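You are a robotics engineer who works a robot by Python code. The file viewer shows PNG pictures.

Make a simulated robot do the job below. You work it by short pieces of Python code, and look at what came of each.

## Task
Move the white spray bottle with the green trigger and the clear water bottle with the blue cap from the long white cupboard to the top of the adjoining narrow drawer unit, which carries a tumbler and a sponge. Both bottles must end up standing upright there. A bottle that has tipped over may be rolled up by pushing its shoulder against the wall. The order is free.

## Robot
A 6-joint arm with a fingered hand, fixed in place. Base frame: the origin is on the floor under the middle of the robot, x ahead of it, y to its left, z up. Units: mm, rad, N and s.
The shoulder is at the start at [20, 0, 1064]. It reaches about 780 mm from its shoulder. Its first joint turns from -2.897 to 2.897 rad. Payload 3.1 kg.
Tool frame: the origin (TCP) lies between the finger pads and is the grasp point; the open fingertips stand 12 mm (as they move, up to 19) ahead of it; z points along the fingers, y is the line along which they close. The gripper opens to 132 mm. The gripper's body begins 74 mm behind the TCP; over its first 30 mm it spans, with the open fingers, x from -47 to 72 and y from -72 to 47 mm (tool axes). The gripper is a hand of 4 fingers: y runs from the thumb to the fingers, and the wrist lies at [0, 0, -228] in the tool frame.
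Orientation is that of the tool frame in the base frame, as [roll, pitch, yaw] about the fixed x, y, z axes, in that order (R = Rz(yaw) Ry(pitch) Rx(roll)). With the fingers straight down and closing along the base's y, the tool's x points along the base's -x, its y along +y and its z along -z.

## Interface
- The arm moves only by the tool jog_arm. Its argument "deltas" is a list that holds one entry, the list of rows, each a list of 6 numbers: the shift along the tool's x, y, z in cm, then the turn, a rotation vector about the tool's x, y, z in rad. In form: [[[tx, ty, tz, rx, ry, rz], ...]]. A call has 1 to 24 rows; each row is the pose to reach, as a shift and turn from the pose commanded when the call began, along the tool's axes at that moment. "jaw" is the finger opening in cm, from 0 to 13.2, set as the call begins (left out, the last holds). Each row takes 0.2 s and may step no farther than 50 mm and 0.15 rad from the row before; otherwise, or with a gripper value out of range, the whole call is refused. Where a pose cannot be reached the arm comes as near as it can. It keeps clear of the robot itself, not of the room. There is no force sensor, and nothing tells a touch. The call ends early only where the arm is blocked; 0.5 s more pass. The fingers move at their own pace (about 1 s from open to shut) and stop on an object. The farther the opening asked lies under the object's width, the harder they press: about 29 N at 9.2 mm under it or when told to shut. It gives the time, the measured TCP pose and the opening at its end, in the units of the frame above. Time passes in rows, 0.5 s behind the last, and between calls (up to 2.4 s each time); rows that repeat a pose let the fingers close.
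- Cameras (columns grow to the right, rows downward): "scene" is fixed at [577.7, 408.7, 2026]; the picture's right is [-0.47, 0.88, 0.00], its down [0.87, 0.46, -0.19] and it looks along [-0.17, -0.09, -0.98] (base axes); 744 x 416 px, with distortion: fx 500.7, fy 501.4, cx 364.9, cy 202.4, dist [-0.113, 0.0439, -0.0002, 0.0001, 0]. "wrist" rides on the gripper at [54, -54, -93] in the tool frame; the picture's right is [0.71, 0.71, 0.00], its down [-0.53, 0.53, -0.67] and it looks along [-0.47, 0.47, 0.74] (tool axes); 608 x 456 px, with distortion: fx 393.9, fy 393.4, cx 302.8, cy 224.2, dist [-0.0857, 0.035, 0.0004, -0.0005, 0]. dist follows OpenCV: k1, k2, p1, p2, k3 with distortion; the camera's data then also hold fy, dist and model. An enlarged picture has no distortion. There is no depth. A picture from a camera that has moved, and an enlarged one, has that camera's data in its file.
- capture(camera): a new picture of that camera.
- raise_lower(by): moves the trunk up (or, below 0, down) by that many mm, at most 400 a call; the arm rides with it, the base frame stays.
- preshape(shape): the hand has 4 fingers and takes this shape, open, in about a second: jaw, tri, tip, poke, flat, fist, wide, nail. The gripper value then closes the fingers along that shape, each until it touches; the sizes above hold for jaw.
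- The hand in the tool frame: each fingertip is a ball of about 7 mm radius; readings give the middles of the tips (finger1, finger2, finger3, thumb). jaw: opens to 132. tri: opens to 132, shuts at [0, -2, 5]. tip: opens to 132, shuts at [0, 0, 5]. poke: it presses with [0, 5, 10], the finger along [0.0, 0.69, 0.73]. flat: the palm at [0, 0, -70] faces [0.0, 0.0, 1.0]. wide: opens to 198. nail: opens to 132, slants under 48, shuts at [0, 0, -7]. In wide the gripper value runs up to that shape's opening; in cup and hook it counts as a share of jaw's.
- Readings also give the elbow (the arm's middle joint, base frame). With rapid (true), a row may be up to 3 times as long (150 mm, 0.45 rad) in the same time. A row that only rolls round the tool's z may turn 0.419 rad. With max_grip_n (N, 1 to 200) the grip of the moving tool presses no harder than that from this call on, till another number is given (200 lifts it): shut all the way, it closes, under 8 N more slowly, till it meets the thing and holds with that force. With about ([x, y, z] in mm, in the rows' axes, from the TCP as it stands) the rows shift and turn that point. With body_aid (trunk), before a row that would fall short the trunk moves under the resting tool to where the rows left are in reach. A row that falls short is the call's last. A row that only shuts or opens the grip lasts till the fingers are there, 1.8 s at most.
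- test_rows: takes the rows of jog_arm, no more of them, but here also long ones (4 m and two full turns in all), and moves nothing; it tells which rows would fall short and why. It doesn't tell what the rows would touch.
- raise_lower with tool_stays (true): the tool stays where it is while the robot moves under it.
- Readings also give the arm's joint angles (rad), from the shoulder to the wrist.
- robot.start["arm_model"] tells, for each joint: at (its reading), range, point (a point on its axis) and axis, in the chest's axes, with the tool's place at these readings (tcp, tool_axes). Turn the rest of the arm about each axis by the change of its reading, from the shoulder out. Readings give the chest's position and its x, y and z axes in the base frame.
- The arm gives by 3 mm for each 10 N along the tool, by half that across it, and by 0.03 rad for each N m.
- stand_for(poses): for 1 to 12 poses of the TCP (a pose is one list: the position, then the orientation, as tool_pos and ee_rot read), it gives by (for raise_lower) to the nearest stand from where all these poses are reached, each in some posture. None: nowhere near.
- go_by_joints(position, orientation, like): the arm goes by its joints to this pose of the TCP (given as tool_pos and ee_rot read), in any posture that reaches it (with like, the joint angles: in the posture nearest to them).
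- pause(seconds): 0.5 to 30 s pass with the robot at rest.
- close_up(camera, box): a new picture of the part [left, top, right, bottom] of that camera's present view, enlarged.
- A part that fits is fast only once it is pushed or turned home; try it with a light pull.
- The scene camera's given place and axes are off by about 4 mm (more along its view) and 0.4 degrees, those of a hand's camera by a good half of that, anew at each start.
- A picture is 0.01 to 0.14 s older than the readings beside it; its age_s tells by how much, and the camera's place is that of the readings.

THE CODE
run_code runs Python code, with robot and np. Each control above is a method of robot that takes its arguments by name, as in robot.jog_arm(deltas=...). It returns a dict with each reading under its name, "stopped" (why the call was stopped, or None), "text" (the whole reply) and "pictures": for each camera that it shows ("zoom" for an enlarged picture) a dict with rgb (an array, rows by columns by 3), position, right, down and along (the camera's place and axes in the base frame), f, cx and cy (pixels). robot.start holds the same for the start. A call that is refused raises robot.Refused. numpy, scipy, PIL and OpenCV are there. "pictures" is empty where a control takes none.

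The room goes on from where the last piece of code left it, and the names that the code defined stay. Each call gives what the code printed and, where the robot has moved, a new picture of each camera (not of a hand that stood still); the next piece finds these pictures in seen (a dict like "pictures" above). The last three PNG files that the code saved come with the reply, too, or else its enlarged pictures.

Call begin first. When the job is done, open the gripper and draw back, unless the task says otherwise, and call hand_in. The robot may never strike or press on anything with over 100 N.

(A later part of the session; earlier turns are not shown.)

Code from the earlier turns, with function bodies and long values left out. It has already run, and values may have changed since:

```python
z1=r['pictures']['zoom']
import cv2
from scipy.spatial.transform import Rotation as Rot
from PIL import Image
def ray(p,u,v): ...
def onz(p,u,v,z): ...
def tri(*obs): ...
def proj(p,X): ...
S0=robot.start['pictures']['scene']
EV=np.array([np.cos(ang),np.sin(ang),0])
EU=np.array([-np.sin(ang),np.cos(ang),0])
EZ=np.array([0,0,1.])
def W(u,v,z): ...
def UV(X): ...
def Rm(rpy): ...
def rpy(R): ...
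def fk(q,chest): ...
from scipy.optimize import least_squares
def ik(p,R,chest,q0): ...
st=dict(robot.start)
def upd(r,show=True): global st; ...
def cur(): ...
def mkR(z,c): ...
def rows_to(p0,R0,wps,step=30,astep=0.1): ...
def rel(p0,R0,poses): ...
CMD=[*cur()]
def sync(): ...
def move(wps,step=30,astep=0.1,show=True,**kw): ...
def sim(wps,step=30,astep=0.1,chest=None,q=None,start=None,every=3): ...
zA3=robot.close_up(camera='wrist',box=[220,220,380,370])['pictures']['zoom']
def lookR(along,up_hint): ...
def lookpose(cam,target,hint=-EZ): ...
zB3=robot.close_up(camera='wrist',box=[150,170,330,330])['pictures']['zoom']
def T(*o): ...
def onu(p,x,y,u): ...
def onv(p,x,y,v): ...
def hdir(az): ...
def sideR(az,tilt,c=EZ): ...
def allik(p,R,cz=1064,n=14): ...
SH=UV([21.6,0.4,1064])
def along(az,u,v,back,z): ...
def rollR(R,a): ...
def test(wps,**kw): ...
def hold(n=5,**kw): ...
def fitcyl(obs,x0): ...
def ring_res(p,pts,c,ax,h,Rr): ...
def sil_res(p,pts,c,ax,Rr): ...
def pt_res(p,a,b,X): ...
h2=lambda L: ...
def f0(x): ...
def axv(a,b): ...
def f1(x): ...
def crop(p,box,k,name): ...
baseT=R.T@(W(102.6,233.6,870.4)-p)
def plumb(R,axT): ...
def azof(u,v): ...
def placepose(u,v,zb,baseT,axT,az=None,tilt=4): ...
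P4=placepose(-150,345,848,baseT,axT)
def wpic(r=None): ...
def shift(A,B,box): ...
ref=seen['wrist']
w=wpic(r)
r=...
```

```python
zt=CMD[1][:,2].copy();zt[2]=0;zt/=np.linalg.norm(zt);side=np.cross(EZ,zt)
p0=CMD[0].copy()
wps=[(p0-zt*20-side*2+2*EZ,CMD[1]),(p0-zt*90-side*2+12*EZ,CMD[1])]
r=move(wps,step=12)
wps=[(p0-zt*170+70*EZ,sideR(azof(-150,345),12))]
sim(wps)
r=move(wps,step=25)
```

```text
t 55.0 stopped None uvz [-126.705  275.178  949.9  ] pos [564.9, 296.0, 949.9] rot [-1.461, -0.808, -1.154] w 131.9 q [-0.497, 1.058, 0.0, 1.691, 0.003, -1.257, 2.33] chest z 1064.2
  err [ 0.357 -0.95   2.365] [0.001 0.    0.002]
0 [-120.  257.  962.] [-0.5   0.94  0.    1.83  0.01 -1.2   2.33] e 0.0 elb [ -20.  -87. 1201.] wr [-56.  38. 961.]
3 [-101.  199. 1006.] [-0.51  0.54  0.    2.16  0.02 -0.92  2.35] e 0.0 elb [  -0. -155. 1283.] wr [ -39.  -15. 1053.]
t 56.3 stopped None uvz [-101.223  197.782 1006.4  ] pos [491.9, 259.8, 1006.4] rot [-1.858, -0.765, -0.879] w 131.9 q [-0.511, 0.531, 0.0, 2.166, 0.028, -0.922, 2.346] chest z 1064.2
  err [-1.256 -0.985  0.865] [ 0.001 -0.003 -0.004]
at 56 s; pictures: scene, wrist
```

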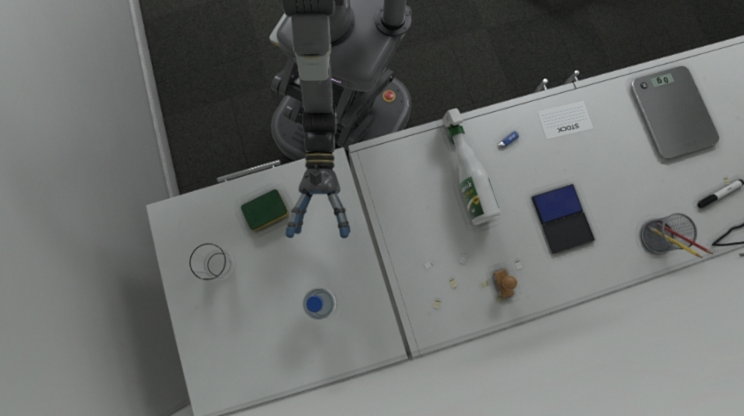

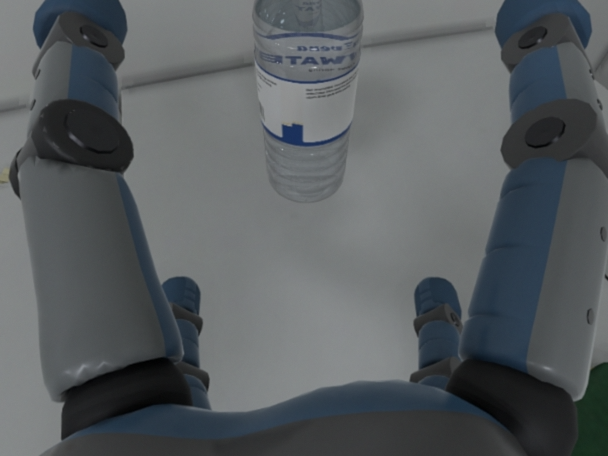

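```python
e=cur()[0]-CMD[0]
r=upd(robot.raise_lower(by=70));CMD[0]=cur()[0]-e
def polar(az,d,z): return W(SH[0],SH[1],z)+hdir(az)*d
Rs=sideR(0,80,-EV)
wps=[(polar(-12,480,1090),sideR(-12,60)),(polar(5,460,1100),rollR(sideR(5,68),-1.4)),(polar(22,470,1090),sideR(22,75,-EZ)),(W(263,150,1050),Rs)]
q=sim(wps,step=40,astep=0.14)
sim([(W(263,185,1000),Rs),(W(263,202,900),Rs)],q=q,start=wps[-1],every=1)
test(wps+[(W(263,185,1000),Rs),(W(263,202,900),Rs)])
```

```text
t 57.7 stopped None uvz [-102.213  197.789 1075.7  ] pos [492.6, 259.1, 1075.7] rot [-1.858, -0.765, -0.879] w 131.9 q [-0.51, 0.534, 0.0, 2.166, 0.026, -0.925, 2.346] chest z 1131.8
0 [ -96.  192. 1077.] [-0.51  0.45  0.    2.16  0.01 -0.71  2.34] e 0.0 elb [   7. -176. 1366.] wr [ -37.  -15. 1151.]
3 [ -76.  171. 1084.] [-0.54  0.28  0.    2.04  0.11 -0.06  2.24] e 0.0 elb [  20. -214. 1387.] wr [ -33.    1. 1228.]
6 [ -55.  150. 1090.] [-0.57  0.3   0.    1.76  0.    0.56  2.35] e 0.0 elb [  22. -210. 1385.] wr [ -32.   39. 1287.]
9 [ -21.  147. 1092.] [-0.63  0.27  0.    1.78  0.04  0.58  1.96] e 0.0 elb [  30. -215. 1388.] wr [  -9.   37. 1292.]
12 [  14.  145. 1095.] [-0.7   0.26  0.    1.77  0.05  0.63  1.59] e 0.0 elb [  37. -216. 1389.] wr [  16.   40. 1297.]
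15 [  49.  142. 1098.] [-0.77  0.27  0.    1.73  0.04  0.7   1.26] e 0.0 elb [  45. -213. 1388.] wr [  44.   46. 1304.]
18 [  84.  139. 1100.] [-0.86  0.3   0.    1.67  0.    0.79  0.95] e 0.0 elb [  55. -207. 1385.] wr [  77.   54. 1311.]
21 [ 112.  135. 1098.] [-0.91  0.3   0.    1.67  0.03  0.79  0.58] e 0.0 elb [  61. -207. 1385.] wr [  96.   52. 1310.]
24 [ 139.  130. 1096.] [-0.97  0.32  0.    1.65  0.04  0.82  0.22] e 0.0 elb [  68. -205. 1383.] wr [ 117.   53. 1309.]
27 [ 166.  126. 1094.] [-1.03  0.34  0.    1.61  0.04  0.86 -0.13] e 0.0 elb [  76. -199. 1380.] wr [ 141.   56. 1309.]
30 [ 193.  121. 1092.] [-1.09  0.38  0.    1.55  0.03  0.91 -0.47] e 0.0 elb [  87. -193. 1375.] wr [ 168.   59. 1310.]
33 [ 220.  117. 1090.] [-1.16  0.43  0.    1.48  0.    0.97 -0.79] e 0.0 elb [ 100. -185. 1368.] wr [ 198.   62. 1310.]
36 [ 263.  150. 1050.] [-1.25  0.75  0.    1.08 -0.08  1.16 -0.29] e 0.0 elb [ 141. -131. 1311.] wr [ 263.  110. 1274.]
0 [ 263.  162. 1033.] [-1.24  0.81  0.    1.02 -0.08  1.15 -0.3 ] e 0.0 elb [ 144. -120. 1297.] wr [ 263.  122. 1258.]
1 [ 263.  173. 1017.] [-1.23  0.88  0.    0.96 -0.08  1.14 -0.31] e 0.0 elb [ 147. -109. 1281.] wr [ 263.  134. 1241.]
2 [ 263.  185. 1000.] [-1.22  0.96  0.    0.88 -0.08  1.15 -0.32] e 0.0 elb [ 149.  -99. 1264.] wr [ 263.  145. 1224.]
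3 [263. 189. 975.] [-1.21  1.01  0.    0.88 -0.08  1.1  -0.32] e 0.0 elb [ 151.  -93. 1252.] wr [ 263.  150. 1199.]
4 [263. 193. 950.] [-1.21  1.06  0.    0.87 -0.08  1.06 -0.32] e 0.0 elb [ 153.  -87. 1237.] wr [ 263.  154. 1174.]
5 [263. 198. 925.] [-1.21  1.12  0.    0.84 -0.08  1.02 -0.32] e 0.0 elb [ 154.  -81. 1221.] wr [ 263.  158. 1149.]
6 [263. 202. 900.] [-1.2   1.19  0.    0.79 -0.08  1.   -0.32] e 0.0 elb [ 156.  -76. 1202.] wr [ 263.  162. 1124.]
would fall short: row 2, 8 (row 2: the arm can't take that pose from this posture; short by 28.0 mm and 0.332 rad; another posture of the arm reaches the last pose; with body_aid the robot looks for a place from which the rows are in reach)
fingertips at the last pose, as now bent (base frame): [[166.0, 524.0, 887.0], [239.0, 595.0, 905.0], [311.0, 521.0, 905.0], [239.0, 450.0, 887.0]]
at 58 s; pictures: scene, wrist
```

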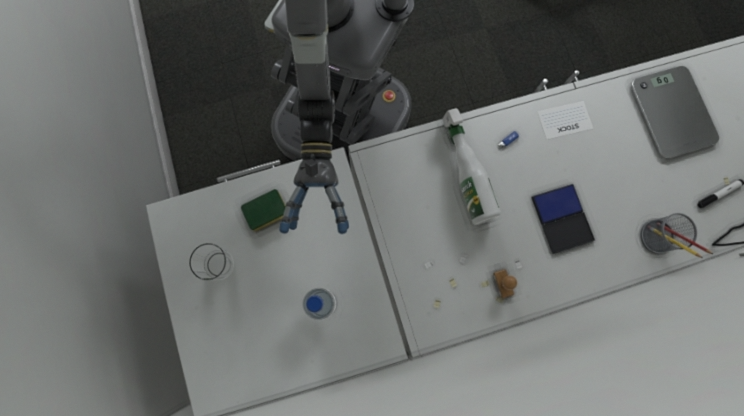

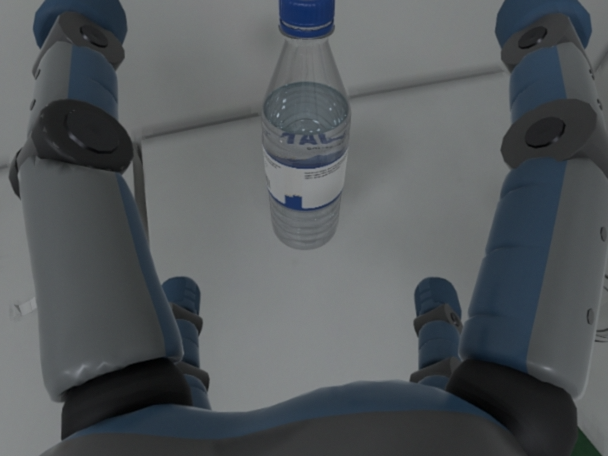

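```python
def chest(): return np.array(st['chest position'],float)
def jpath(qs,astep=0.13,step=40):
    out=[];qa=np.array(qs[0],float)
    for qb in qs[1:]:
        qb=np.array(qb,float);n=1
        while True:
            ps=[fk(qa+(qb-qa)*i/n,chest())[:2] for i in range(n+1)]
            if all(np.linalg.norm(b[0]-a[0])<step and Rot.from_matrix(a[1].T@b[1]).magnitude()<astep for a,b in zip(ps,ps[1:])): break
            n+=1
        out+=ps[1:];qa=qb
    return out
def test2(poses,start=None):
    s=start or CMD
    r=robot.test_rows(deltas=[rel(s[0],s[1],poses[:24])]);print(r['text'][:400])
q0=np.array(st['joint angles'])
qa=np.array([-0.53,0.40,0,2.16,0,-0.65,2.35]);qb=np.array([-0.57,0.30,0,1.76,0,0.56,2.35])
jp=jpath([q0,qa,qb]);print(len(jp),[UV(p).round() for p,R in jp])
test2(jp)
```

```text
8 [array([ -93.,  197., 1083.]), array([ -84.,  194., 1090.]), array([ -81.,  197., 1082.]), array([ -78.,  195., 1078.]), array([ -73.,  190., 1076.]), array([ -67.,  181., 1078.]), array([ -61.,  168., 1083.]), array([ -54.,  151., 1091.])]
every row is in reach
fingertips at the last pose, as now bent (base frame): [[492.0, 243.0, 1114.0], [417.0, 194.0, 1062.0], [361.0, 281.0, 1062.0], [436.0, 330.0, 1113.0]]
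at 58 s; pictures: scene, wrist
```

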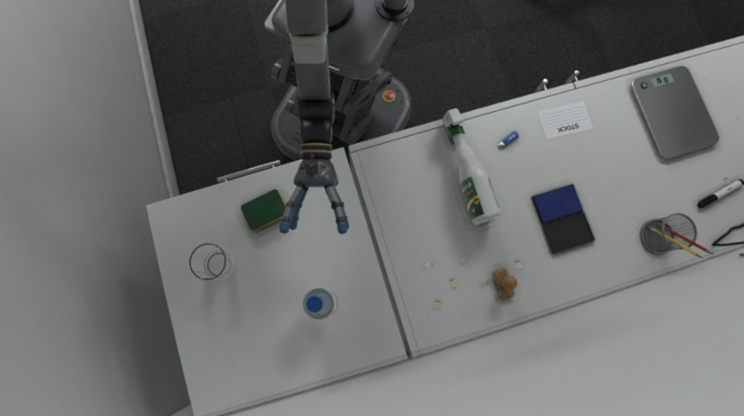

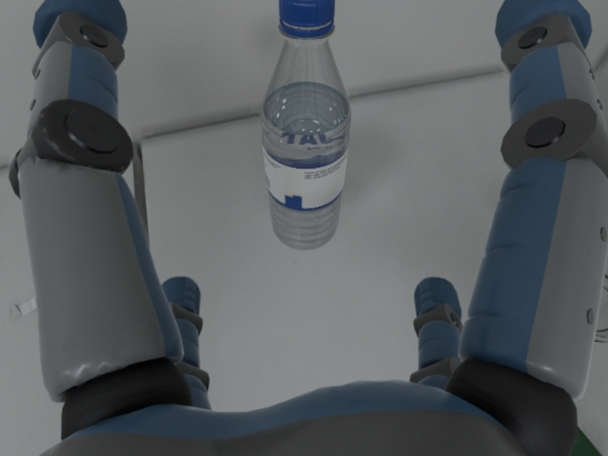

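```python
r=move(jp,step=48,astep=0.148)
if not r['stopped'] and abs(st['joint angles'][4])<0.3:
    r=move(wps[1:],step=40,astep=0.14)
    WS=wpic(r)
    zS=robot.close_up(camera='wrist',box=[170,0,440,300])['pictures']['zoom']
```

```text
t 59.8 stopped None uvz [ -52.69   150.561 1091.2  ] pos [424.2, 261.2, 1091.2] rot [-2.757, -0.366, -0.279] w 131.9 q [-0.576, 0.29, 0.0, 1.77, -0.005, 0.555, 2.356] chest z 1131.5
  err [-1.243  0.311  0.699] [-0.001 -0.003  0.002]
t 66.6 stopped None uvz [ 262.883  148.287 1049.8  ] pos [201.0, 484.3, 1049.8] rot [3.021, 0.124, 3.128] w 131.9 q [-1.25, 0.738, 0.0, 1.091, -0.087, 1.159, -0.286] chest z 1133.3
  err [-1.138 -1.286 -0.2  ] [-0.003 -0.001  0.001]
at 67 s; pictures: scene, wrist, 094_zoom.png
```

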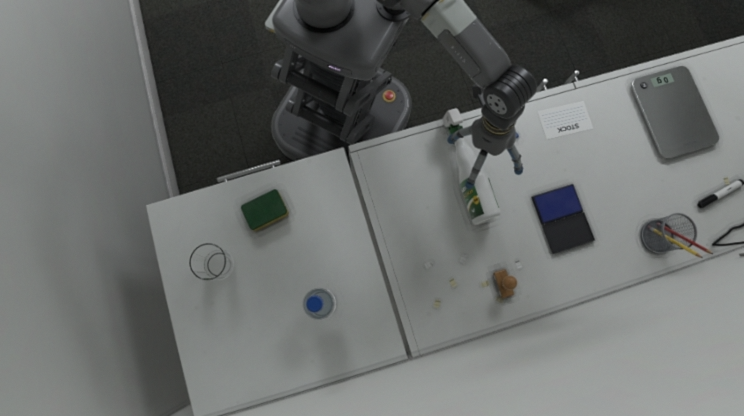

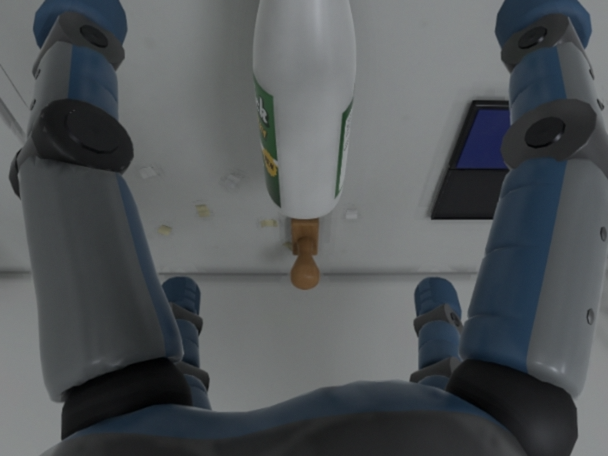

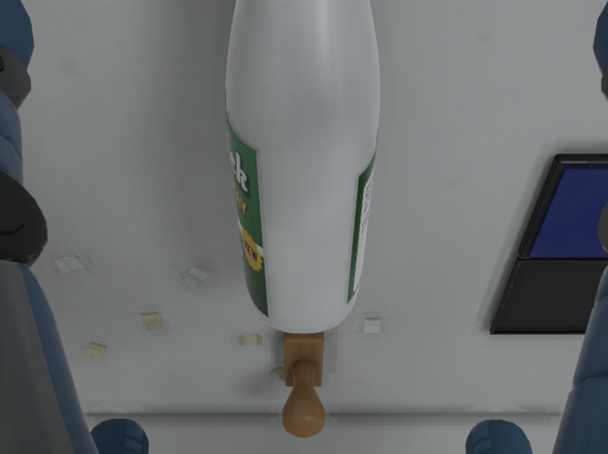

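```python
print('L sh',T((zS,257,151),(zB3,364,346),(zA3,246,194)))
print('L base',T((zS,268,317),(zA3,255,345)),T((zS,268,317),(z1,411,338)))
print('R sh',T((zS,359,176),(zA3,358,211)))
print('R base',T((zS,347,304),(zA3,353,329)))
for n,(x,y,z) in dict(Lsh=(257,151,960),Rsh=(359,176,960),Lb=(268,317,956),Rb=(347,304,956),baseTop=(306,333,960),L=(226,90,905),R=(380,90,905),L2=(245,270,905),R2=(362,270,905)).items(): print(n,UV(onz(zS,x,y,z)).round(1))
for n,(x,y) in dict(Lsh=(364,346),LshLow=(381,60),LbLow=(134,97),Lbmid=(82,290)).items(): print(n,onu(zB3,x,y,248),onu(zB3,x,y,238))
```

```text
L sh (array([249.7, 168.9, 961.6]), array([1.1, 1.1, 0.2]))
L base (array([248.9, 261.5, 956.3]), array([0.2, 0.2])) (array([247.5, 265.7, 952. ]), array([1.3, 1.3]))
R sh (array([284.8, 183.6, 956.6]), array([0.3, 0.3]))
R base (array([284.9, 254.4, 954.4]), array([0.5, 0.5]))
Lsh [249.6 171.3 960. ]
Rsh [284.7 181.3 960. ]
Lb [249.1 261.8 956. ]
Rb [285.2 252.8 956. ]
baseTop [266.8 268.6 960. ]
L [233.8 179.5 905. ]
R [296.5 179.5 905. ]
L2 [233.8 281.9 905. ]
R2 [297.7 281.9 905. ]
Lsh [248.  167.3 961.7] [238.  163.2 965.8]
LshLow [248.  167.4 865.3] [238.  163.3 873. ]
LbLow [248.  256.3 863.7] [238.  248.9 871.5]
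Lbmid [248.  261.2 934.1] [238.  253.6 939.2]
at 67 s; pictures: none, as the robot has not moved
```

```python
Rs=sideR(0,81,-EV)
pS=W(266,199,909)
zt=Rs[:,2]
sim([(pS-zt*90,Rs),(pS-zt*45,Rs),(pS,Rs)],every=1)
r=move([(pS-zt*90,Rs),(pS-zt*45,Rs)],step=20)
zH=robot.close_up(camera='scene',box=[420,120,550,240])['pictures']['zoom']
```

```text
0 [ 264.  162. 1033.] [-1.24  0.82  0.    1.02 -0.08  1.15 -0.3 ] e 0.0 elb [ 145. -119. 1297.] wr [ 264.  123. 1257.]
1 [ 265.  173. 1015.] [-1.23  0.9   0.    0.94 -0.08  1.16 -0.31] e 0.0 elb [ 148. -107. 1279.] wr [ 265.  136. 1240.]
2 [266. 185. 998.] [-1.22  0.99  0.    0.84 -0.07  1.18 -0.32] e 0.0 elb [ 151.  -95. 1258.] wr [ 266.  149. 1223.]
3 [266. 188. 976.] [-1.21  1.03  0.    0.84 -0.07  1.13 -0.32] e 0.0 elb [ 153.  -91. 1247.] wr [ 266.  153. 1201.]
4 [266. 192. 953.] [-1.21  1.08  0.    0.83 -0.07  1.1  -0.32] e 0.0 elb [ 154.  -86. 1235.] wr [ 266.  156. 1179.]
5 [266. 195. 931.] [-1.21  1.13  0.    0.81 -0.07  1.07 -0.32] e 0.0 elb [ 156.  -81. 1221.] wr [ 266.  160. 1156.]
6 [266. 199. 909.] [-1.21  1.19  0.    0.77 -0.07  1.04 -0.32] e 0.0 elb [ 157.  -76. 1205.] wr [ 266.  163. 1134.]
t 68.4 stopped None uvz [265.368 190.202 954.9  ] pos [229.1, 515.5, 954.9] rot [3.034, 0.114, 3.128] w 131.9 q [-1.215, 1.065, 0.0, 0.838, -0.075, 1.1, -0.319] chest z 1133.3
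  err [-0.808 -1.685  1.454] [-0.004 -0.003 -0.001]
at 68 s; pictures: scene, wrist, 097_zoom.png
```

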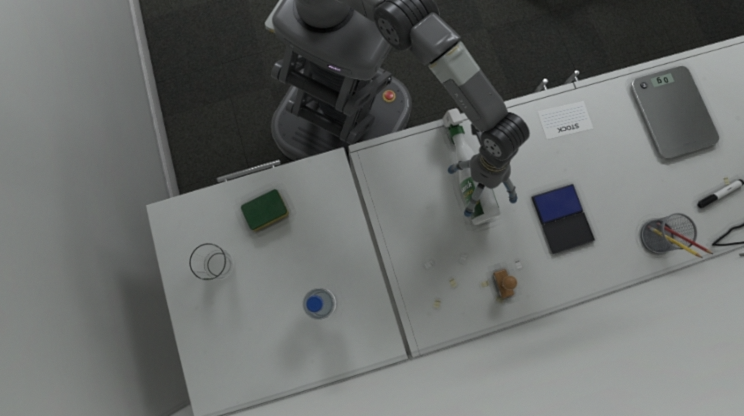

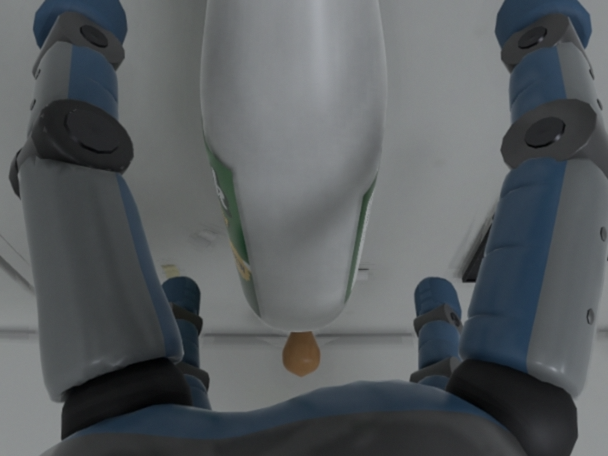

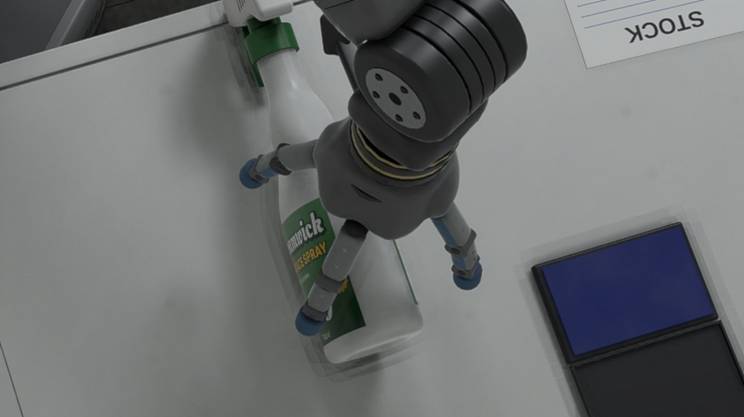

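```python
WT=seen['wrist'];p,R=cur()
tips=np.array([p+R@np.array(t) for t in st['fingertips']]);print([UV(t).round(1) for t in tips]);print(proj(WT,tips))
for n,(x,y,z) in dict(L0=(207,5,912),R0=(379,5,912),L=(201,90,912),R=(387,90,912),L1=(209,160,912),R1=(380,160,912),L2=(240,290,920),R2=(357,280,920),Lsh=(232,168,960),Rsh=(363,196,960),Lb=(260,317,956),Rb=(345,303,956)).items(): print(n,UV(onz(WT,x,y,z)).round(1))
Image.fromarray(WT['rgb']).resize((1216,912),Image.LANCZOS).save('wf.png')
```

```text
[array([316.7, 139.9, 941.6]), array([317. , 241.2, 957.3]), array([214.4, 241.8, 958.5]), array([214.1, 140.2, 941.9])]
[[512.188  13.46 ]
 [425.062 290.189]
 [170.711 293.029]
 [ 75.097  15.125]]
L0 [238.7 150.1 912. ]
R0 [290.5 150.1 912. ]
L [231.3 179.2 912. ]
R [297.4 179.2 912. ]
L1 [228.3 212.3 912. ]
R1 [299.7 212.2 912. ]
L2 [230.4 306.8 920. ]
R2 [298.3 295.1 920. ]
Lsh [249.1 172.6 960. ]
Rsh [284.6 183.2 960. ]
Lb [248.1 268.1 956. ]
Rb [285.7 254.4 956. ]
at 68 s; pictures: wf.png
```

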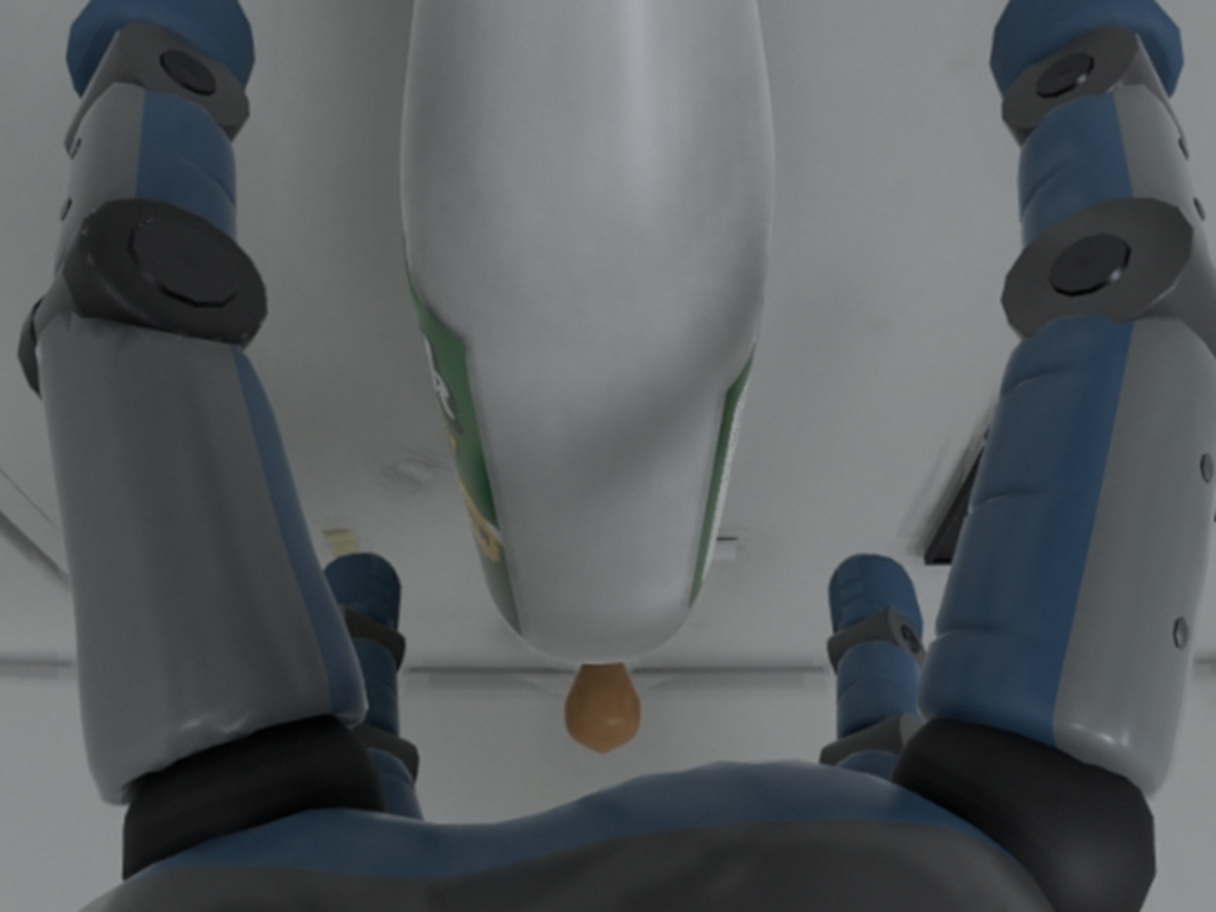

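```python
pS=W(261.5,204.5,907.5)
r=move([(pS-zt*44,Rs),(pS-zt*18,Rs)],step=10)
WT2=wpic(r);Image.fromarray(WT2['rgb']).save('a.png')
zH=robot.close_up(camera='scene',box=[430,140,540,235])['pictures']['zoom'];Image.fromarray(zH['rgb']).save('b.png')
```

```text
t 69.5 stopped None uvz [263.247 200.329 926.6  ] pos [237.8, 521.1, 926.6] rot [3.034, 0.114, 3.128] w 131.9 q [-1.199, 1.154, 0.0, 0.766, -0.073, 1.082, -0.333] chest z 1133.3
  err [-2.191  0.292  1.322] [-0.004 -0.003 -0.001]
at 70 s; pictures: scene, wrist, a.png, b.png
```

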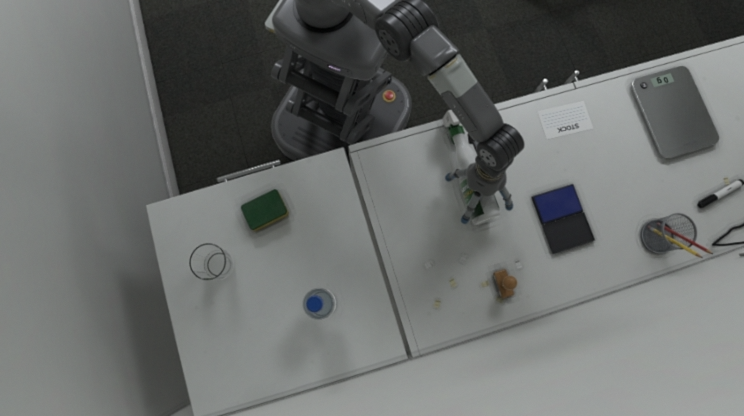

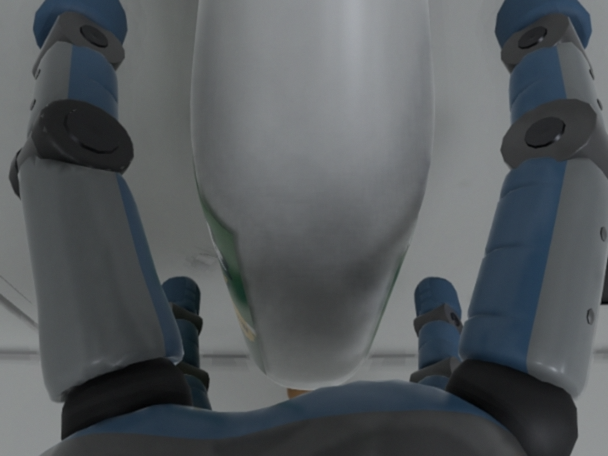

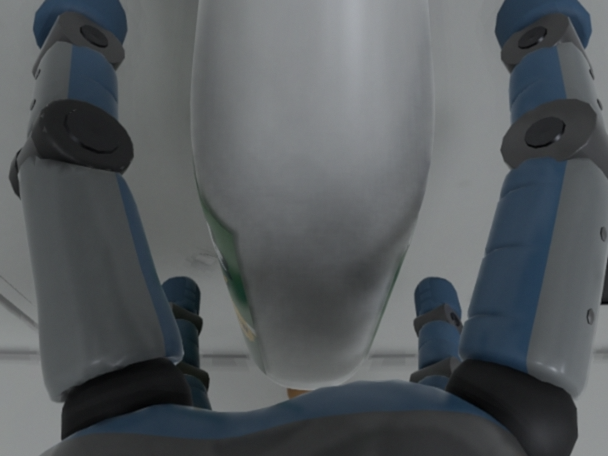

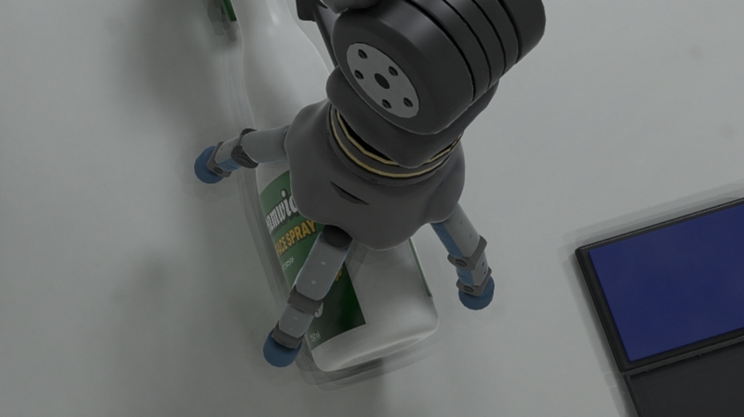

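```python
r=move([(pS+0.5*EU,Rs)],step=6)
WT3=wpic(r);Image.fromarray(WT3['rgb']).save('a.png')
r=hold(2,jaw=11.0);print(r['fingertips'])
r=hold(5,jaw=7.5,max_grip_n=8);print(r['fingertips'])
Image.fromarray(wpic(r)['rgb']).save('b.png')
r=hold(8,jaw=0,max_grip_n=200);print(r['fingertips'])
r=hold(5);print(r['fingertips'])
zH=robot.close_up(camera='scene',box=[420,105,540,235])['pictures']['zoom'];Image.fromarray(zH['rgb']).save('c.png')
```

```text
t 70.6 stopped None uvz [263.983 204.567 907.8  ] pos [240.3, 524.6, 907.8] rot [3.034, 0.114, 3.128] w 131.9 q [-1.199, 1.203, 0.0, 0.733, -0.075, 1.063, -0.333] chest z 1133.3
  err [-1.345  1.459  0.3  ] [-0.004 -0.003 -0.001]
t 72.1 stopped None uvz [263.982 204.425 907.9  ] pos [240.2, 524.5, 907.9] rot [3.034, 0.114, 3.128] w 108.3 q [-1.199, 1.203, 0.0, 0.735, -0.075, 1.063, -0.333] chest z 1133.3
[[60.8, -0.1, 5.3], [-0.1, 60.9, 5.4], [-61.4, -0.6, 5.7], [0.5, -61.1, 6.1]]
t 74.3 stopped None uvz [262.762 201.817 908.   ] pos [239.2, 521.8, 908.0] rot [3.032, 0.114, 3.127] w 79.3 q [-1.197, 1.196, 0.0, 0.749, -0.075, 1.054, -0.332] chest z 1133.3
[[41.7, 0.5, 5.2], [-0.3, 46.2, 5.4], [-47.3, 0.1, 4.8], [0.5, -47.9, 4.3]]
t 76.1 stopped None uvz [262.834 202.029 907.5  ] pos [239.3, 522.0, 907.5] rot [3.029, 0.112, 3.129] w 75.1 q [-1.197, 1.196, 0.0, 0.752, -0.075, 1.049, -0.332] chest z 1133.3
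[[42.3, -0.2, 4.8], [0.1, 43.7, 5.1], [-46.1, 0.1, 5.8], [0.9, -44.9, 4.6]]
t 77.6 stopped None uvz [262.834 202.029 907.5  ] pos [239.3, 522.0, 907.5] rot [3.029, 0.112, 3.129] w 75.1 q [-1.197, 1.196, 0.0, 0.75, -0.075, 1.049, -0.332] chest z 1133.3
[[42.3, -0.2, 4.8], [0.1, 43.7, 5.1], [-46.1, 0.1, 5.8], [0.9, -44.9, 4.6]]
at 78 s; pictures: scene, wrist, a.png, b.png, c.png
```

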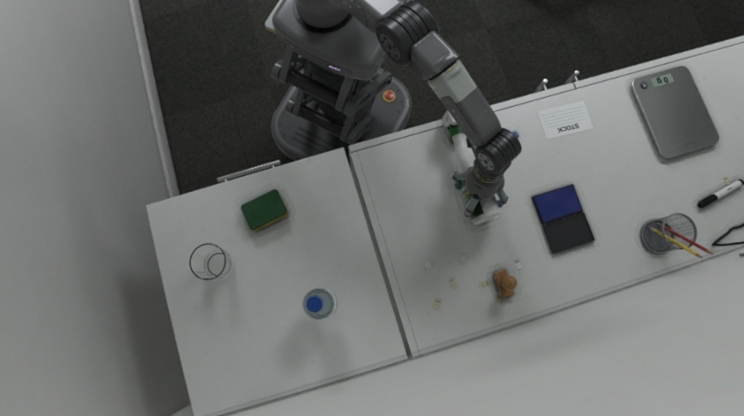

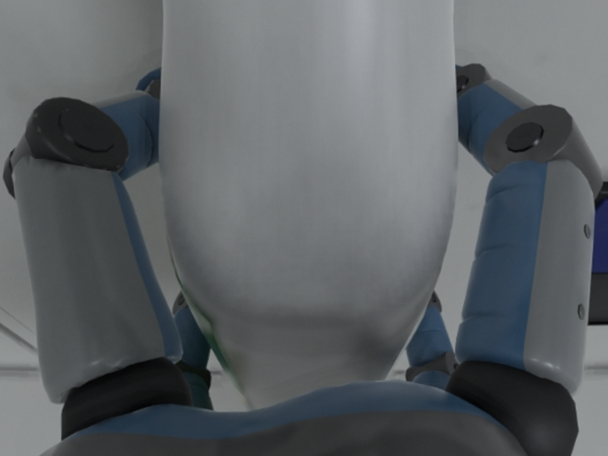

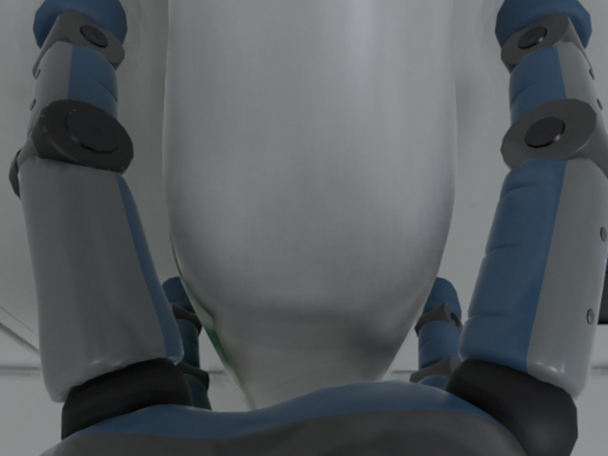

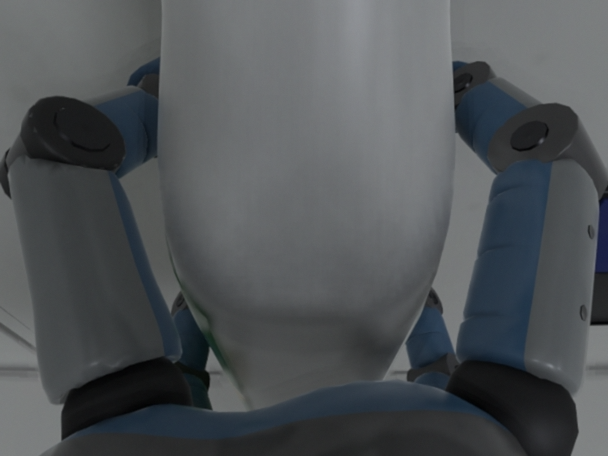

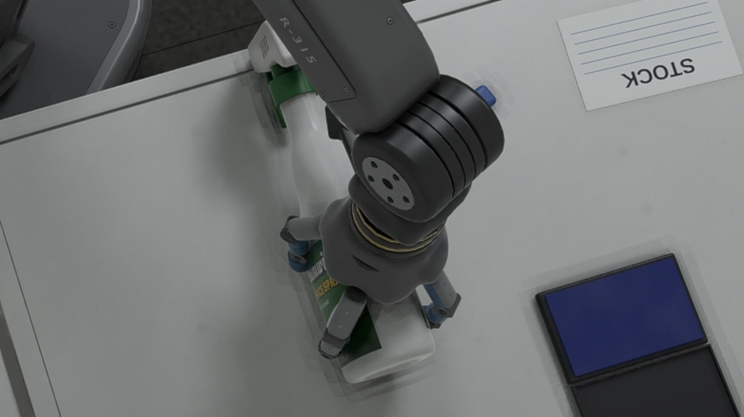

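```python
WG2=seen['wrist'];pG2,RG2=cur();zG2=zH
r=move([(CMD[0]+25*EZ,CMD[1])],step=6);print(r['fingertips'])
r=hold(5);print(r['fingertips'])
zH=robot.close_up(camera='scene',box=[420,105,540,235])['pictures']['zoom']
```

```text
t 79.8 stopped None uvz [262.989 204.008 933.6  ] pos [240.6, 523.5, 933.6] rot [3.027, 0.112, 3.129] w 75.1 q [-1.197, 1.147, 0.0, 0.749, -0.072, 1.098, -0.339] chest z 1133.6
  err [-1.045  0.359  1.1  ] [ 0.003 -0.001  0.001]
[[42.3, -0.2, 4.8], [0.1, 43.7, 5.1], [-46.1, 0.1, 5.8], [0.9, -44.9, 4.6]]
t 81.3 stopped None uvz [262.918 203.938 933.5  ] pos [240.6, 523.4, 933.5] rot [3.027, 0.112, 3.129] w 75.1 q [-1.197, 1.147, 0.0, 0.749, -0.072, 1.1, -0.339] chest z 1133.6
[[42.3, -0.2, 4.8], [0.1, 43.7, 5.1], [-46.1, 0.1, 5.8], [0.9, -44.9, 4.6]]
at 81 s; pictures: scene, wrist, 114_zoom.png
```

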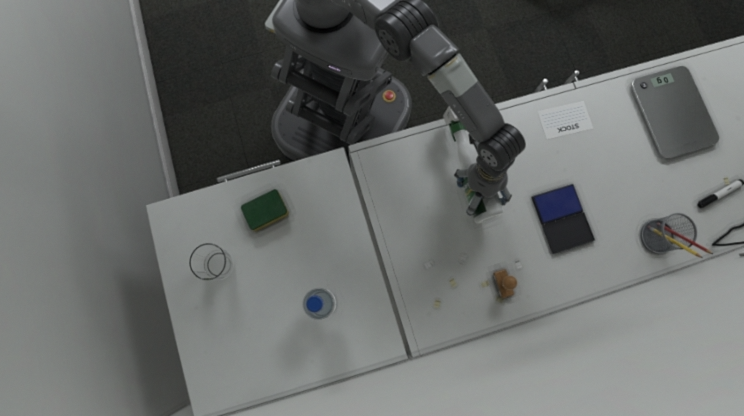

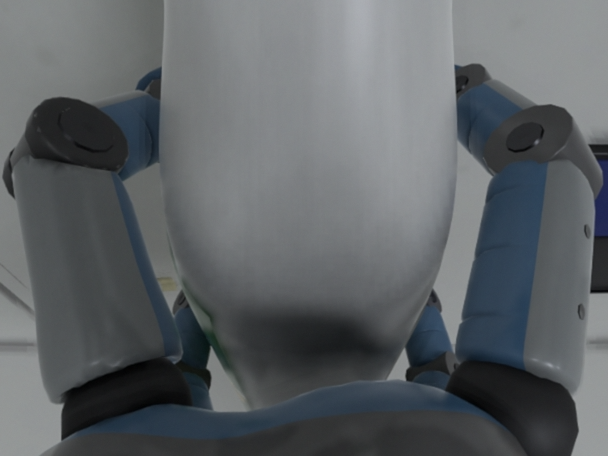

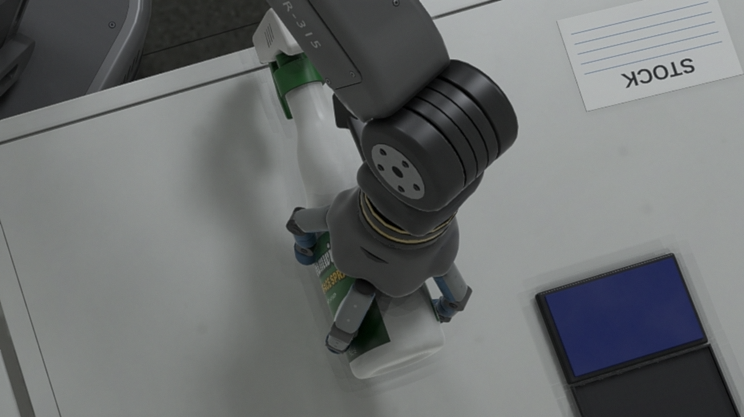

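```python
bw=[(263+du,v,908+dz+(273-v)*0.02) for du in(-31,31) for v in (273,165) for dz in (-56,56)]+[(262,-3,940),(262,0,851),(262,40,962),(262,65,865)]
BP=np.array([RG2.T@(W(*b)-pG2) for b in bw])
def bbox(p,R):
    X=np.array([UV(p+R@b) for b in BP]);return X.min(0).round(),X.max(0).round()
sbT=RG2.T@(W(262.5,273,908)-pG2);saT=RG2.T@(W(262,48,912.5)-W(262.5,273,908));saT/=np.linalg.norm(saT);print(sbT,saT)
azM=15
pM=polar(azM,500,1000)
w1=[(W(255,190,980),CMD[1]),(pM,sideR(azM,82,-EZ)),(pM,rollR(sideR(azM,82,-EZ),np.pi/2)),(pM,sideR(azM,82))]
q=sim(w1,step=20,astep=0.09,every=6)
for p,R in rows_to(CMD[0],CMD[1],w1,20,0.09)[::5]: print(UV(p).round(),*bbox(p,R))
qe=ik(polar(azM,500,1000),sideR(azM,11),chest(),[q[0],0.7,0,2.2,0,-1.2,2.35])[0];print(qe)
qm=ik(polar(azM,500,1000),sideR(azM,45),chest(),[q[0],0.7,0,2.2,0,-0.1,2.35])[0];print(qm)
print([UV(onz(zH_,x,y,875)).round() for zH_ in [S0] for x,y in [(241,207),(275,190),(287,214),(252,232)]])
```

```text
[-49.881  49.338  10.718] [ 0.695 -0.697 -0.178]
0 [260. 200. 948.] [-1.19  1.11  0.    0.78 -0.07  1.11 -0.34] e 0.0 elb [ 152.  -81. 1226.] wr [ 260.  164. 1173.]
6 [190. 169. 996.] [-1.07  0.78  0.    1.22 -0.01  0.99 -0.7 ] e 0.0 elb [ 109. -111. 1305.] wr [ 183.  137. 1222.]
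12 [ 174.  164. 1000.] [-1.04  0.74  0.    1.28  0.    0.98 -0.35] e 0.0 elb [ 100. -116. 1314.] wr [ 166.  133. 1226.]
18 [ 174.  164. 1000.] [-1.04  0.74  0.    1.28  0.    0.98  0.17] e 0.0 elb [ 100. -116. 1314.] wr [ 166.  133. 1226.]
24 [ 174.  164. 1000.] [-1.04  0.74  0.    1.28  0.    0.98  0.69] e 0.0 elb [ 100. -116. 1314.] wr [ 166.  133. 1226.]
30 [ 174.  164. 1000.] [-1.04  0.74  0.    1.28  0.    0.98  1.22] e 0.0 elb [ 100. -116. 1314.] wr [ 166.  133. 1226.]
36 [ 174.  164. 1000.] [-1.04  0.74  0.    1.28  0.    0.98  1.74] e 0.0 elb [ 100. -116. 1314.] wr [ 165.  133. 1226.]
42 [ 174.  164. 1000.] [-1.04  0.74  0.    1.28  0.    0.98  2.26] e 0.0 elb [ 100. -116. 1314.] wr [ 165.  133. 1226.]
43 [ 174.  164. 1000.] [-1.04  0.74  0.    1.28  0.    0.98  2.35] e 0.0 elb [ 100. -116. 1314.] wr [ 165.  133. 1226.]
[260. 200. 948.] [229.  -5. 892.] [ 291.  271. 1007.]
[206. 174. 992.] [170. -28. 936.] [ 248.  250. 1051.]
[ 174.  164. 1000.] [141. -40. 942.] [ 207.  236. 1061.]
[ 174.  164. 1000.] [111. -23. 938.] [ 262.  242. 1063.]
[ 174.  164. 1000.] [ 92.  28. 934.] [ 334.  235. 1070.]
[ 174.  164. 1000.] [ 88. 103. 930.] [ 376.  218. 1079.]
[ 174.  164. 1000.] [ 89. 114. 927.] [ 380.  208. 1087.]
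[ 174.  164. 1000.] [ 90.  88. 925.] [ 345.  284. 1095.]
[ 174.  164. 1000.] [106.  75. 925.] [ 279.  345. 1099.]
[-1.032  0.767  0.     2.272 -0.009 -1.275  2.357]
[-1.033  0.477  0.     2.054 -0.03  -0.173  2.381]
[array([-275.,   80.,  875.]), array([-187.,   64.,  875.]), array([-175.,  127.,  875.]), array([-265.,  145.,  875.])]
at 81 s; pictures: none, as the robot has not moved
```

```python
r=move(w1[:3],step=20,astep=0.09);print(r['fingertips'])
zR1=robot.close_up(camera='scene',box=[400,100,580,240])['pictures']['zoom']
if abs(r['gripper_width']-75.1)<3 and not r['stopped']:
    r=move(w1[3:],step=20,astep=0.09);print(r['fingertips'])
    zR2=robot.close_up(camera='scene',box=[380,130,560,290])['pictures']['zoom']
```

```text
t 88.3 stopped None uvz [ 175.445  163.181 1002.   ] pos [273.0, 432.5, 1002.0] rot [3.049, -0.097, 1.826] w 75.2 q [-1.04, 0.731, 0.0, 1.286, 0.0, 0.986, 0.789] chest z 1133.6
  err [-1.617  0.843  2.   ] [-0.003  0.006 -0.004]
[[42.3, -0.2, 4.8], [0.1, 43.7, 5.1], [-46.1, 0.1, 5.8], [0.9, -44.9, 4.6]]
t 92.4 stopped None uvz [ 175.161  163.042 1001.9  ] pos [273.1, 432.2, 1001.9] rot [-3.042, -0.097, 0.251] w 75.0 q [-1.038, 0.728, 0.0, 1.292, 0.002, 0.983, 2.356] chest z 1133.6
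  err [-1.517  0.543  1.9  ] [0.    0.002 0.001]
[[42.1, 0.2, 4.3], [0.1, 43.7, 5.1], [-46.1, 0.1, 5.8], [0.9, -44.9, 4.6]]
at 92 s; pictures: scene, wrist, 118_zoom.png, 120_zoom.png
```

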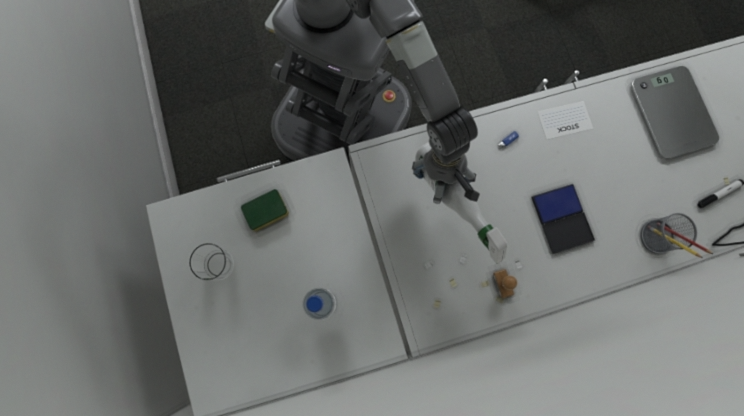

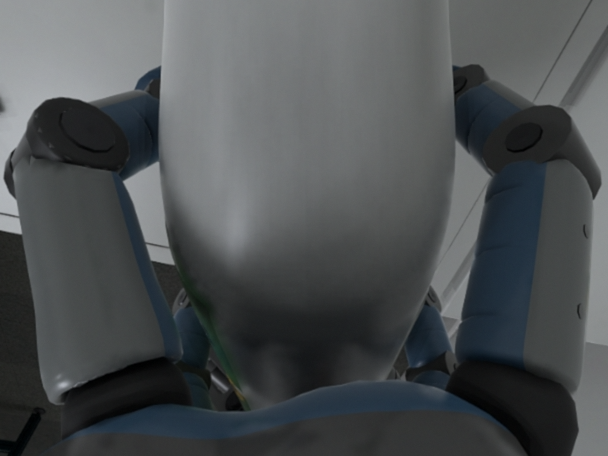

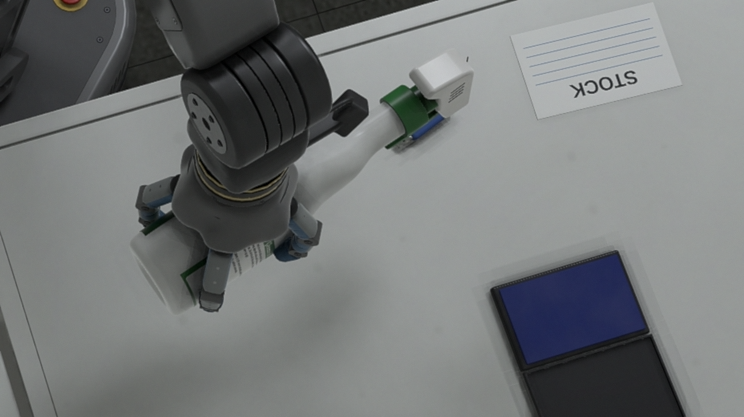

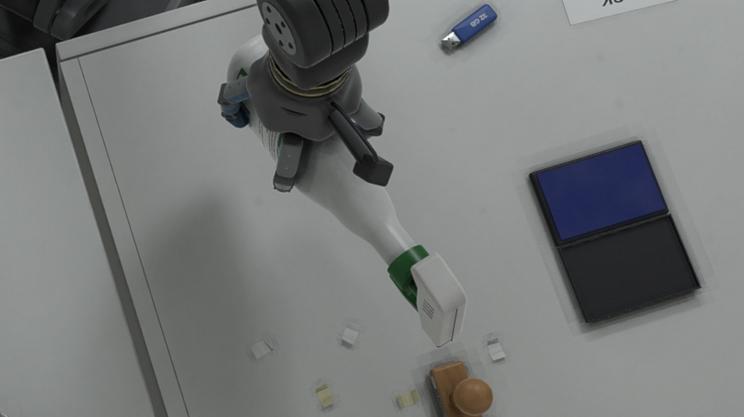

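```python
q=np.array(st['joint angles']);qs=[q.copy()]
for t in (62,45,28,11):
    q=ik(polar(azM,500,1005),sideR(azM,t),chest(),q)[0].copy();q[0]=-1.038;q[4]=0;q[6]=2.356
    # re-solve in the arm's plane only
    def f(x):
        qq=q.copy();qq[[1,3,5]]=x;p,R,_=fk(qq,chest());return [np.hypot(*(UV(p)-SH)[:2])-500,p[2]-1005,300*(np.arcsin(-R[2,2])-np.radians(t))]
    q[[1,3,5]]=least_squares(f,qs[-1][[1,3,5]]).x;qs.append(q.copy());print(q)
jp=jpath(qs,astep=0.085);print(len(jp))
for p,R in jp[::2]: print(UV(p).round(),*bbox(p,R))
test2(jp)
```

```text
[-1.038  0.52   0.     1.758  0.     0.376  2.356]
[-1.038  0.463  0.     2.051  0.    -0.157  2.356]
[-1.038  0.542  0.     2.234  0.    -0.715  2.356]
[-1.038  0.747  0.     2.278  0.    -1.262  2.356]
17
[ 175.  164. 1003.] [123.  73. 925.] [ 229.  366. 1112.]
[ 175.  166. 1002.] [122.  72. 919.] [ 228.  363. 1130.]
[ 174.  164. 1005.] [121.  68. 918.] [ 225.  352. 1155.]
[ 175.  166. 1002.] [122.  72. 912.] [ 223.  342. 1171.]
[ 174.  164. 1005.] [122.  71. 915.] [ 221.  322. 1190.]
[ 175.  167. 1002.] [124.  79. 913.] [ 222.  305. 1199.]
[ 174.  164. 1005.] [125.  82. 920.] [ 220.  278. 1209.]
[ 176.  168. 1003.] [128.  93. 923.] [ 221.  256. 1211.]
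[ 174.  164. 1005.] [129.  99. 932.] [ 218.  224. 1211.]
every row is in reach
fingertips at the last pose, as now bent (base frame): [[303.0, 426.0, 1034.0], [299.0, 415.0, 975.0], [244.0, 447.0, 973.0], [251.0, 458.0, 1036.0]]
at 92 s; pictures: scene, wrist
```

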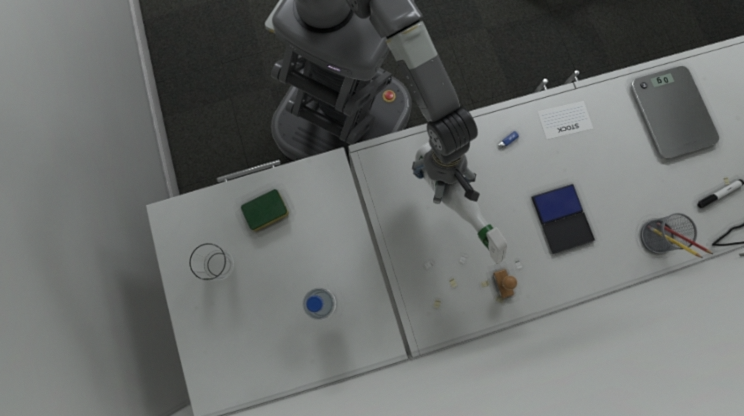

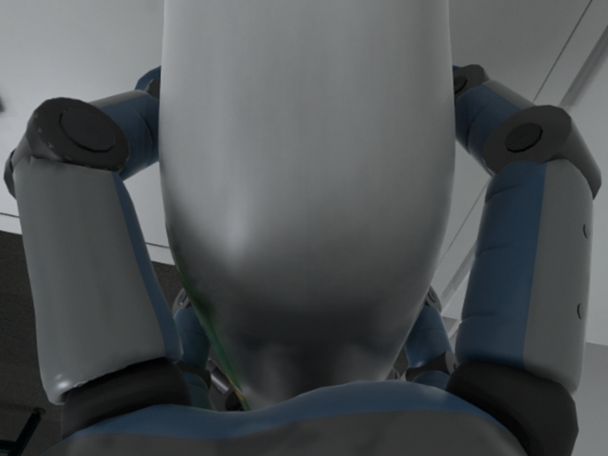

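```python
r=move(jp,step=48,astep=0.148);print(r['fingertips'])
zU=robot.close_up(camera='scene',box=[400,130,510,230])['pictures']['zoom']
```

```text
t 96.3 stopped None uvz [ 174.23   161.281 1006.3  ] pos [272.5, 430.3, 1006.3] rot [-1.843, -0.767, -0.336] w 74.9 q [-1.044, 0.73, 0.0, 2.293, 0.003, -1.258, 2.356] chest z 1132.9
  err [-1.417 -1.767  1.3  ] [-0.002  0.001  0.006]
[[42.1, 0.2, 4.3], [0.1, 43.7, 5.1], [-46.1, 0.1, 5.8], [0.9, -44.9, 4.6]]
at 96 s; pictures: scene, wrist, 125_zoom.png
```

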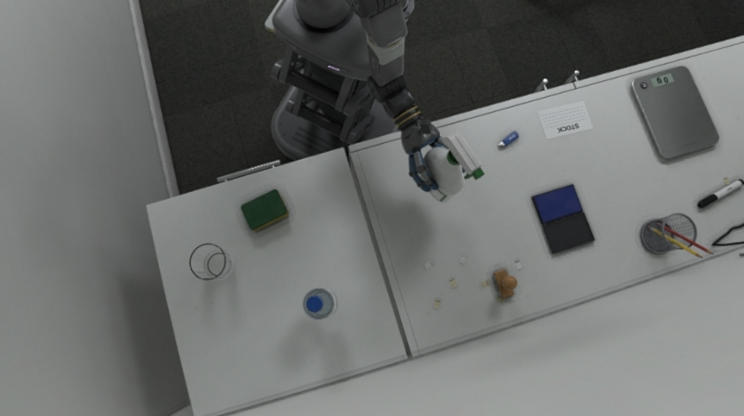

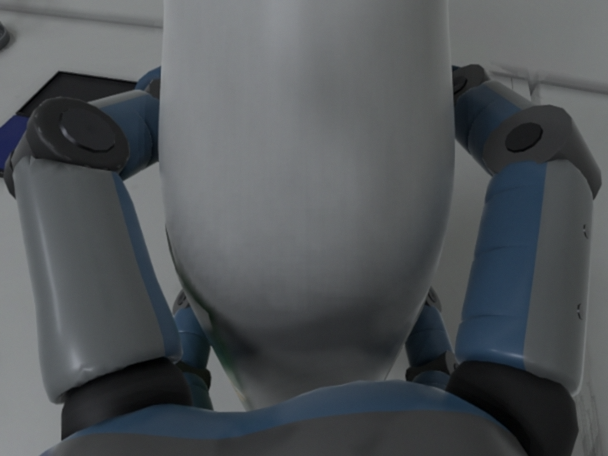

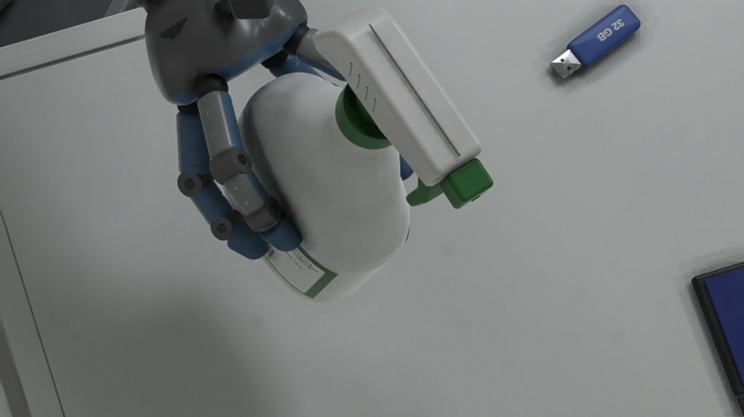

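```python
saT=RG2.T@(W(262.3,48,914.5)-W(262.5,273,908));saT/=np.linalg.norm(saT)
Q1=placepose(40,195,848+75,sbT,saT,tilt=11);Q2=placepose(-95,182,848+50,sbT,saT,tilt=11);Q3=placepose(-95,182,848,sbT,saT,tilt=11)
print(UV(Q3[0]),Q3[1][:,2],bbox(*Q3))
sim([Q1,Q2,Q3],step=20,astep=0.05)
r=move([Q1,Q2],step=20,astep=0.05);print(r['fingertips'])
zU=robot.close_up(camera='scene',box=[235,150,385,330])['pictures']['zoom']
```

```text
[-96.066 184.35  918.927] [ 0.859  0.477 -0.186] (array([-141.,  120.,  846.]), array([ -51.,  245., 1125.]))
0 [ 155.  168. 1003.] [-1.    0.75  0.    2.28 -0.   -1.26  2.36] e 0.0 elb [  92. -113. 1312.] wr [ 106.  -50. 1047.]
3 [ 97. 183. 999.] [-0.88  0.78  0.    2.25 -0.01 -1.26  2.36] e 0.0 elb [  67. -104. 1306.] wr [  74.  -40. 1042.]
6 [ 40. 198. 994.] [-0.76  0.81  0.    2.19 -0.01 -1.24  2.36] e 0.0 elb [  43.  -98. 1299.] wr [  41.  -26. 1037.]
9 [-19. 192. 983.] [-0.65  0.85  0.    2.18 -0.01 -1.27  2.36] e 0.0 elb [  17.  -94. 1291.] wr [   8.  -30. 1026.]
12 [-77. 186. 972.] [-0.54  0.89  0.    2.15 -0.01 -1.28  2.36] e 0.0 elb [ -10.  -92. 1280.] wr [ -25.  -32. 1015.]
15 [-96. 184. 936.] [-0.5   1.03  0.    2.06 -0.01 -1.33  2.36] e 0.0 elb [ -23.  -77. 1247.] wr [-36. -31. 978.]
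16 [-96. 184. 919.] [-0.5   1.09  0.    2.03 -0.01 -1.36  2.36] e 0.0 elb [ -25.  -70. 1231.] wr [-36. -31. 962.]
t 99.6 stopped None uvz [-95.176 182.678 970.8  ] pos [476.9, 253.5, 970.8] rot [-1.835, -0.768, -0.878] w 75.0 q [-0.506, 0.89, 0.0, 2.145, 0.0, -1.278, 2.354] chest z 1133.0
  err [-1.814 -0.54   1.873] [-0.001  0.001 -0.   ]
[[42.1, 0.2, 4.3], [0.1, 43.7, 5.1], [-46.1, 0.1, 5.8], [0.9, -44.9, 4.6]]
at 100 s; pictures: scene, wrist, 128_zoom.png
```

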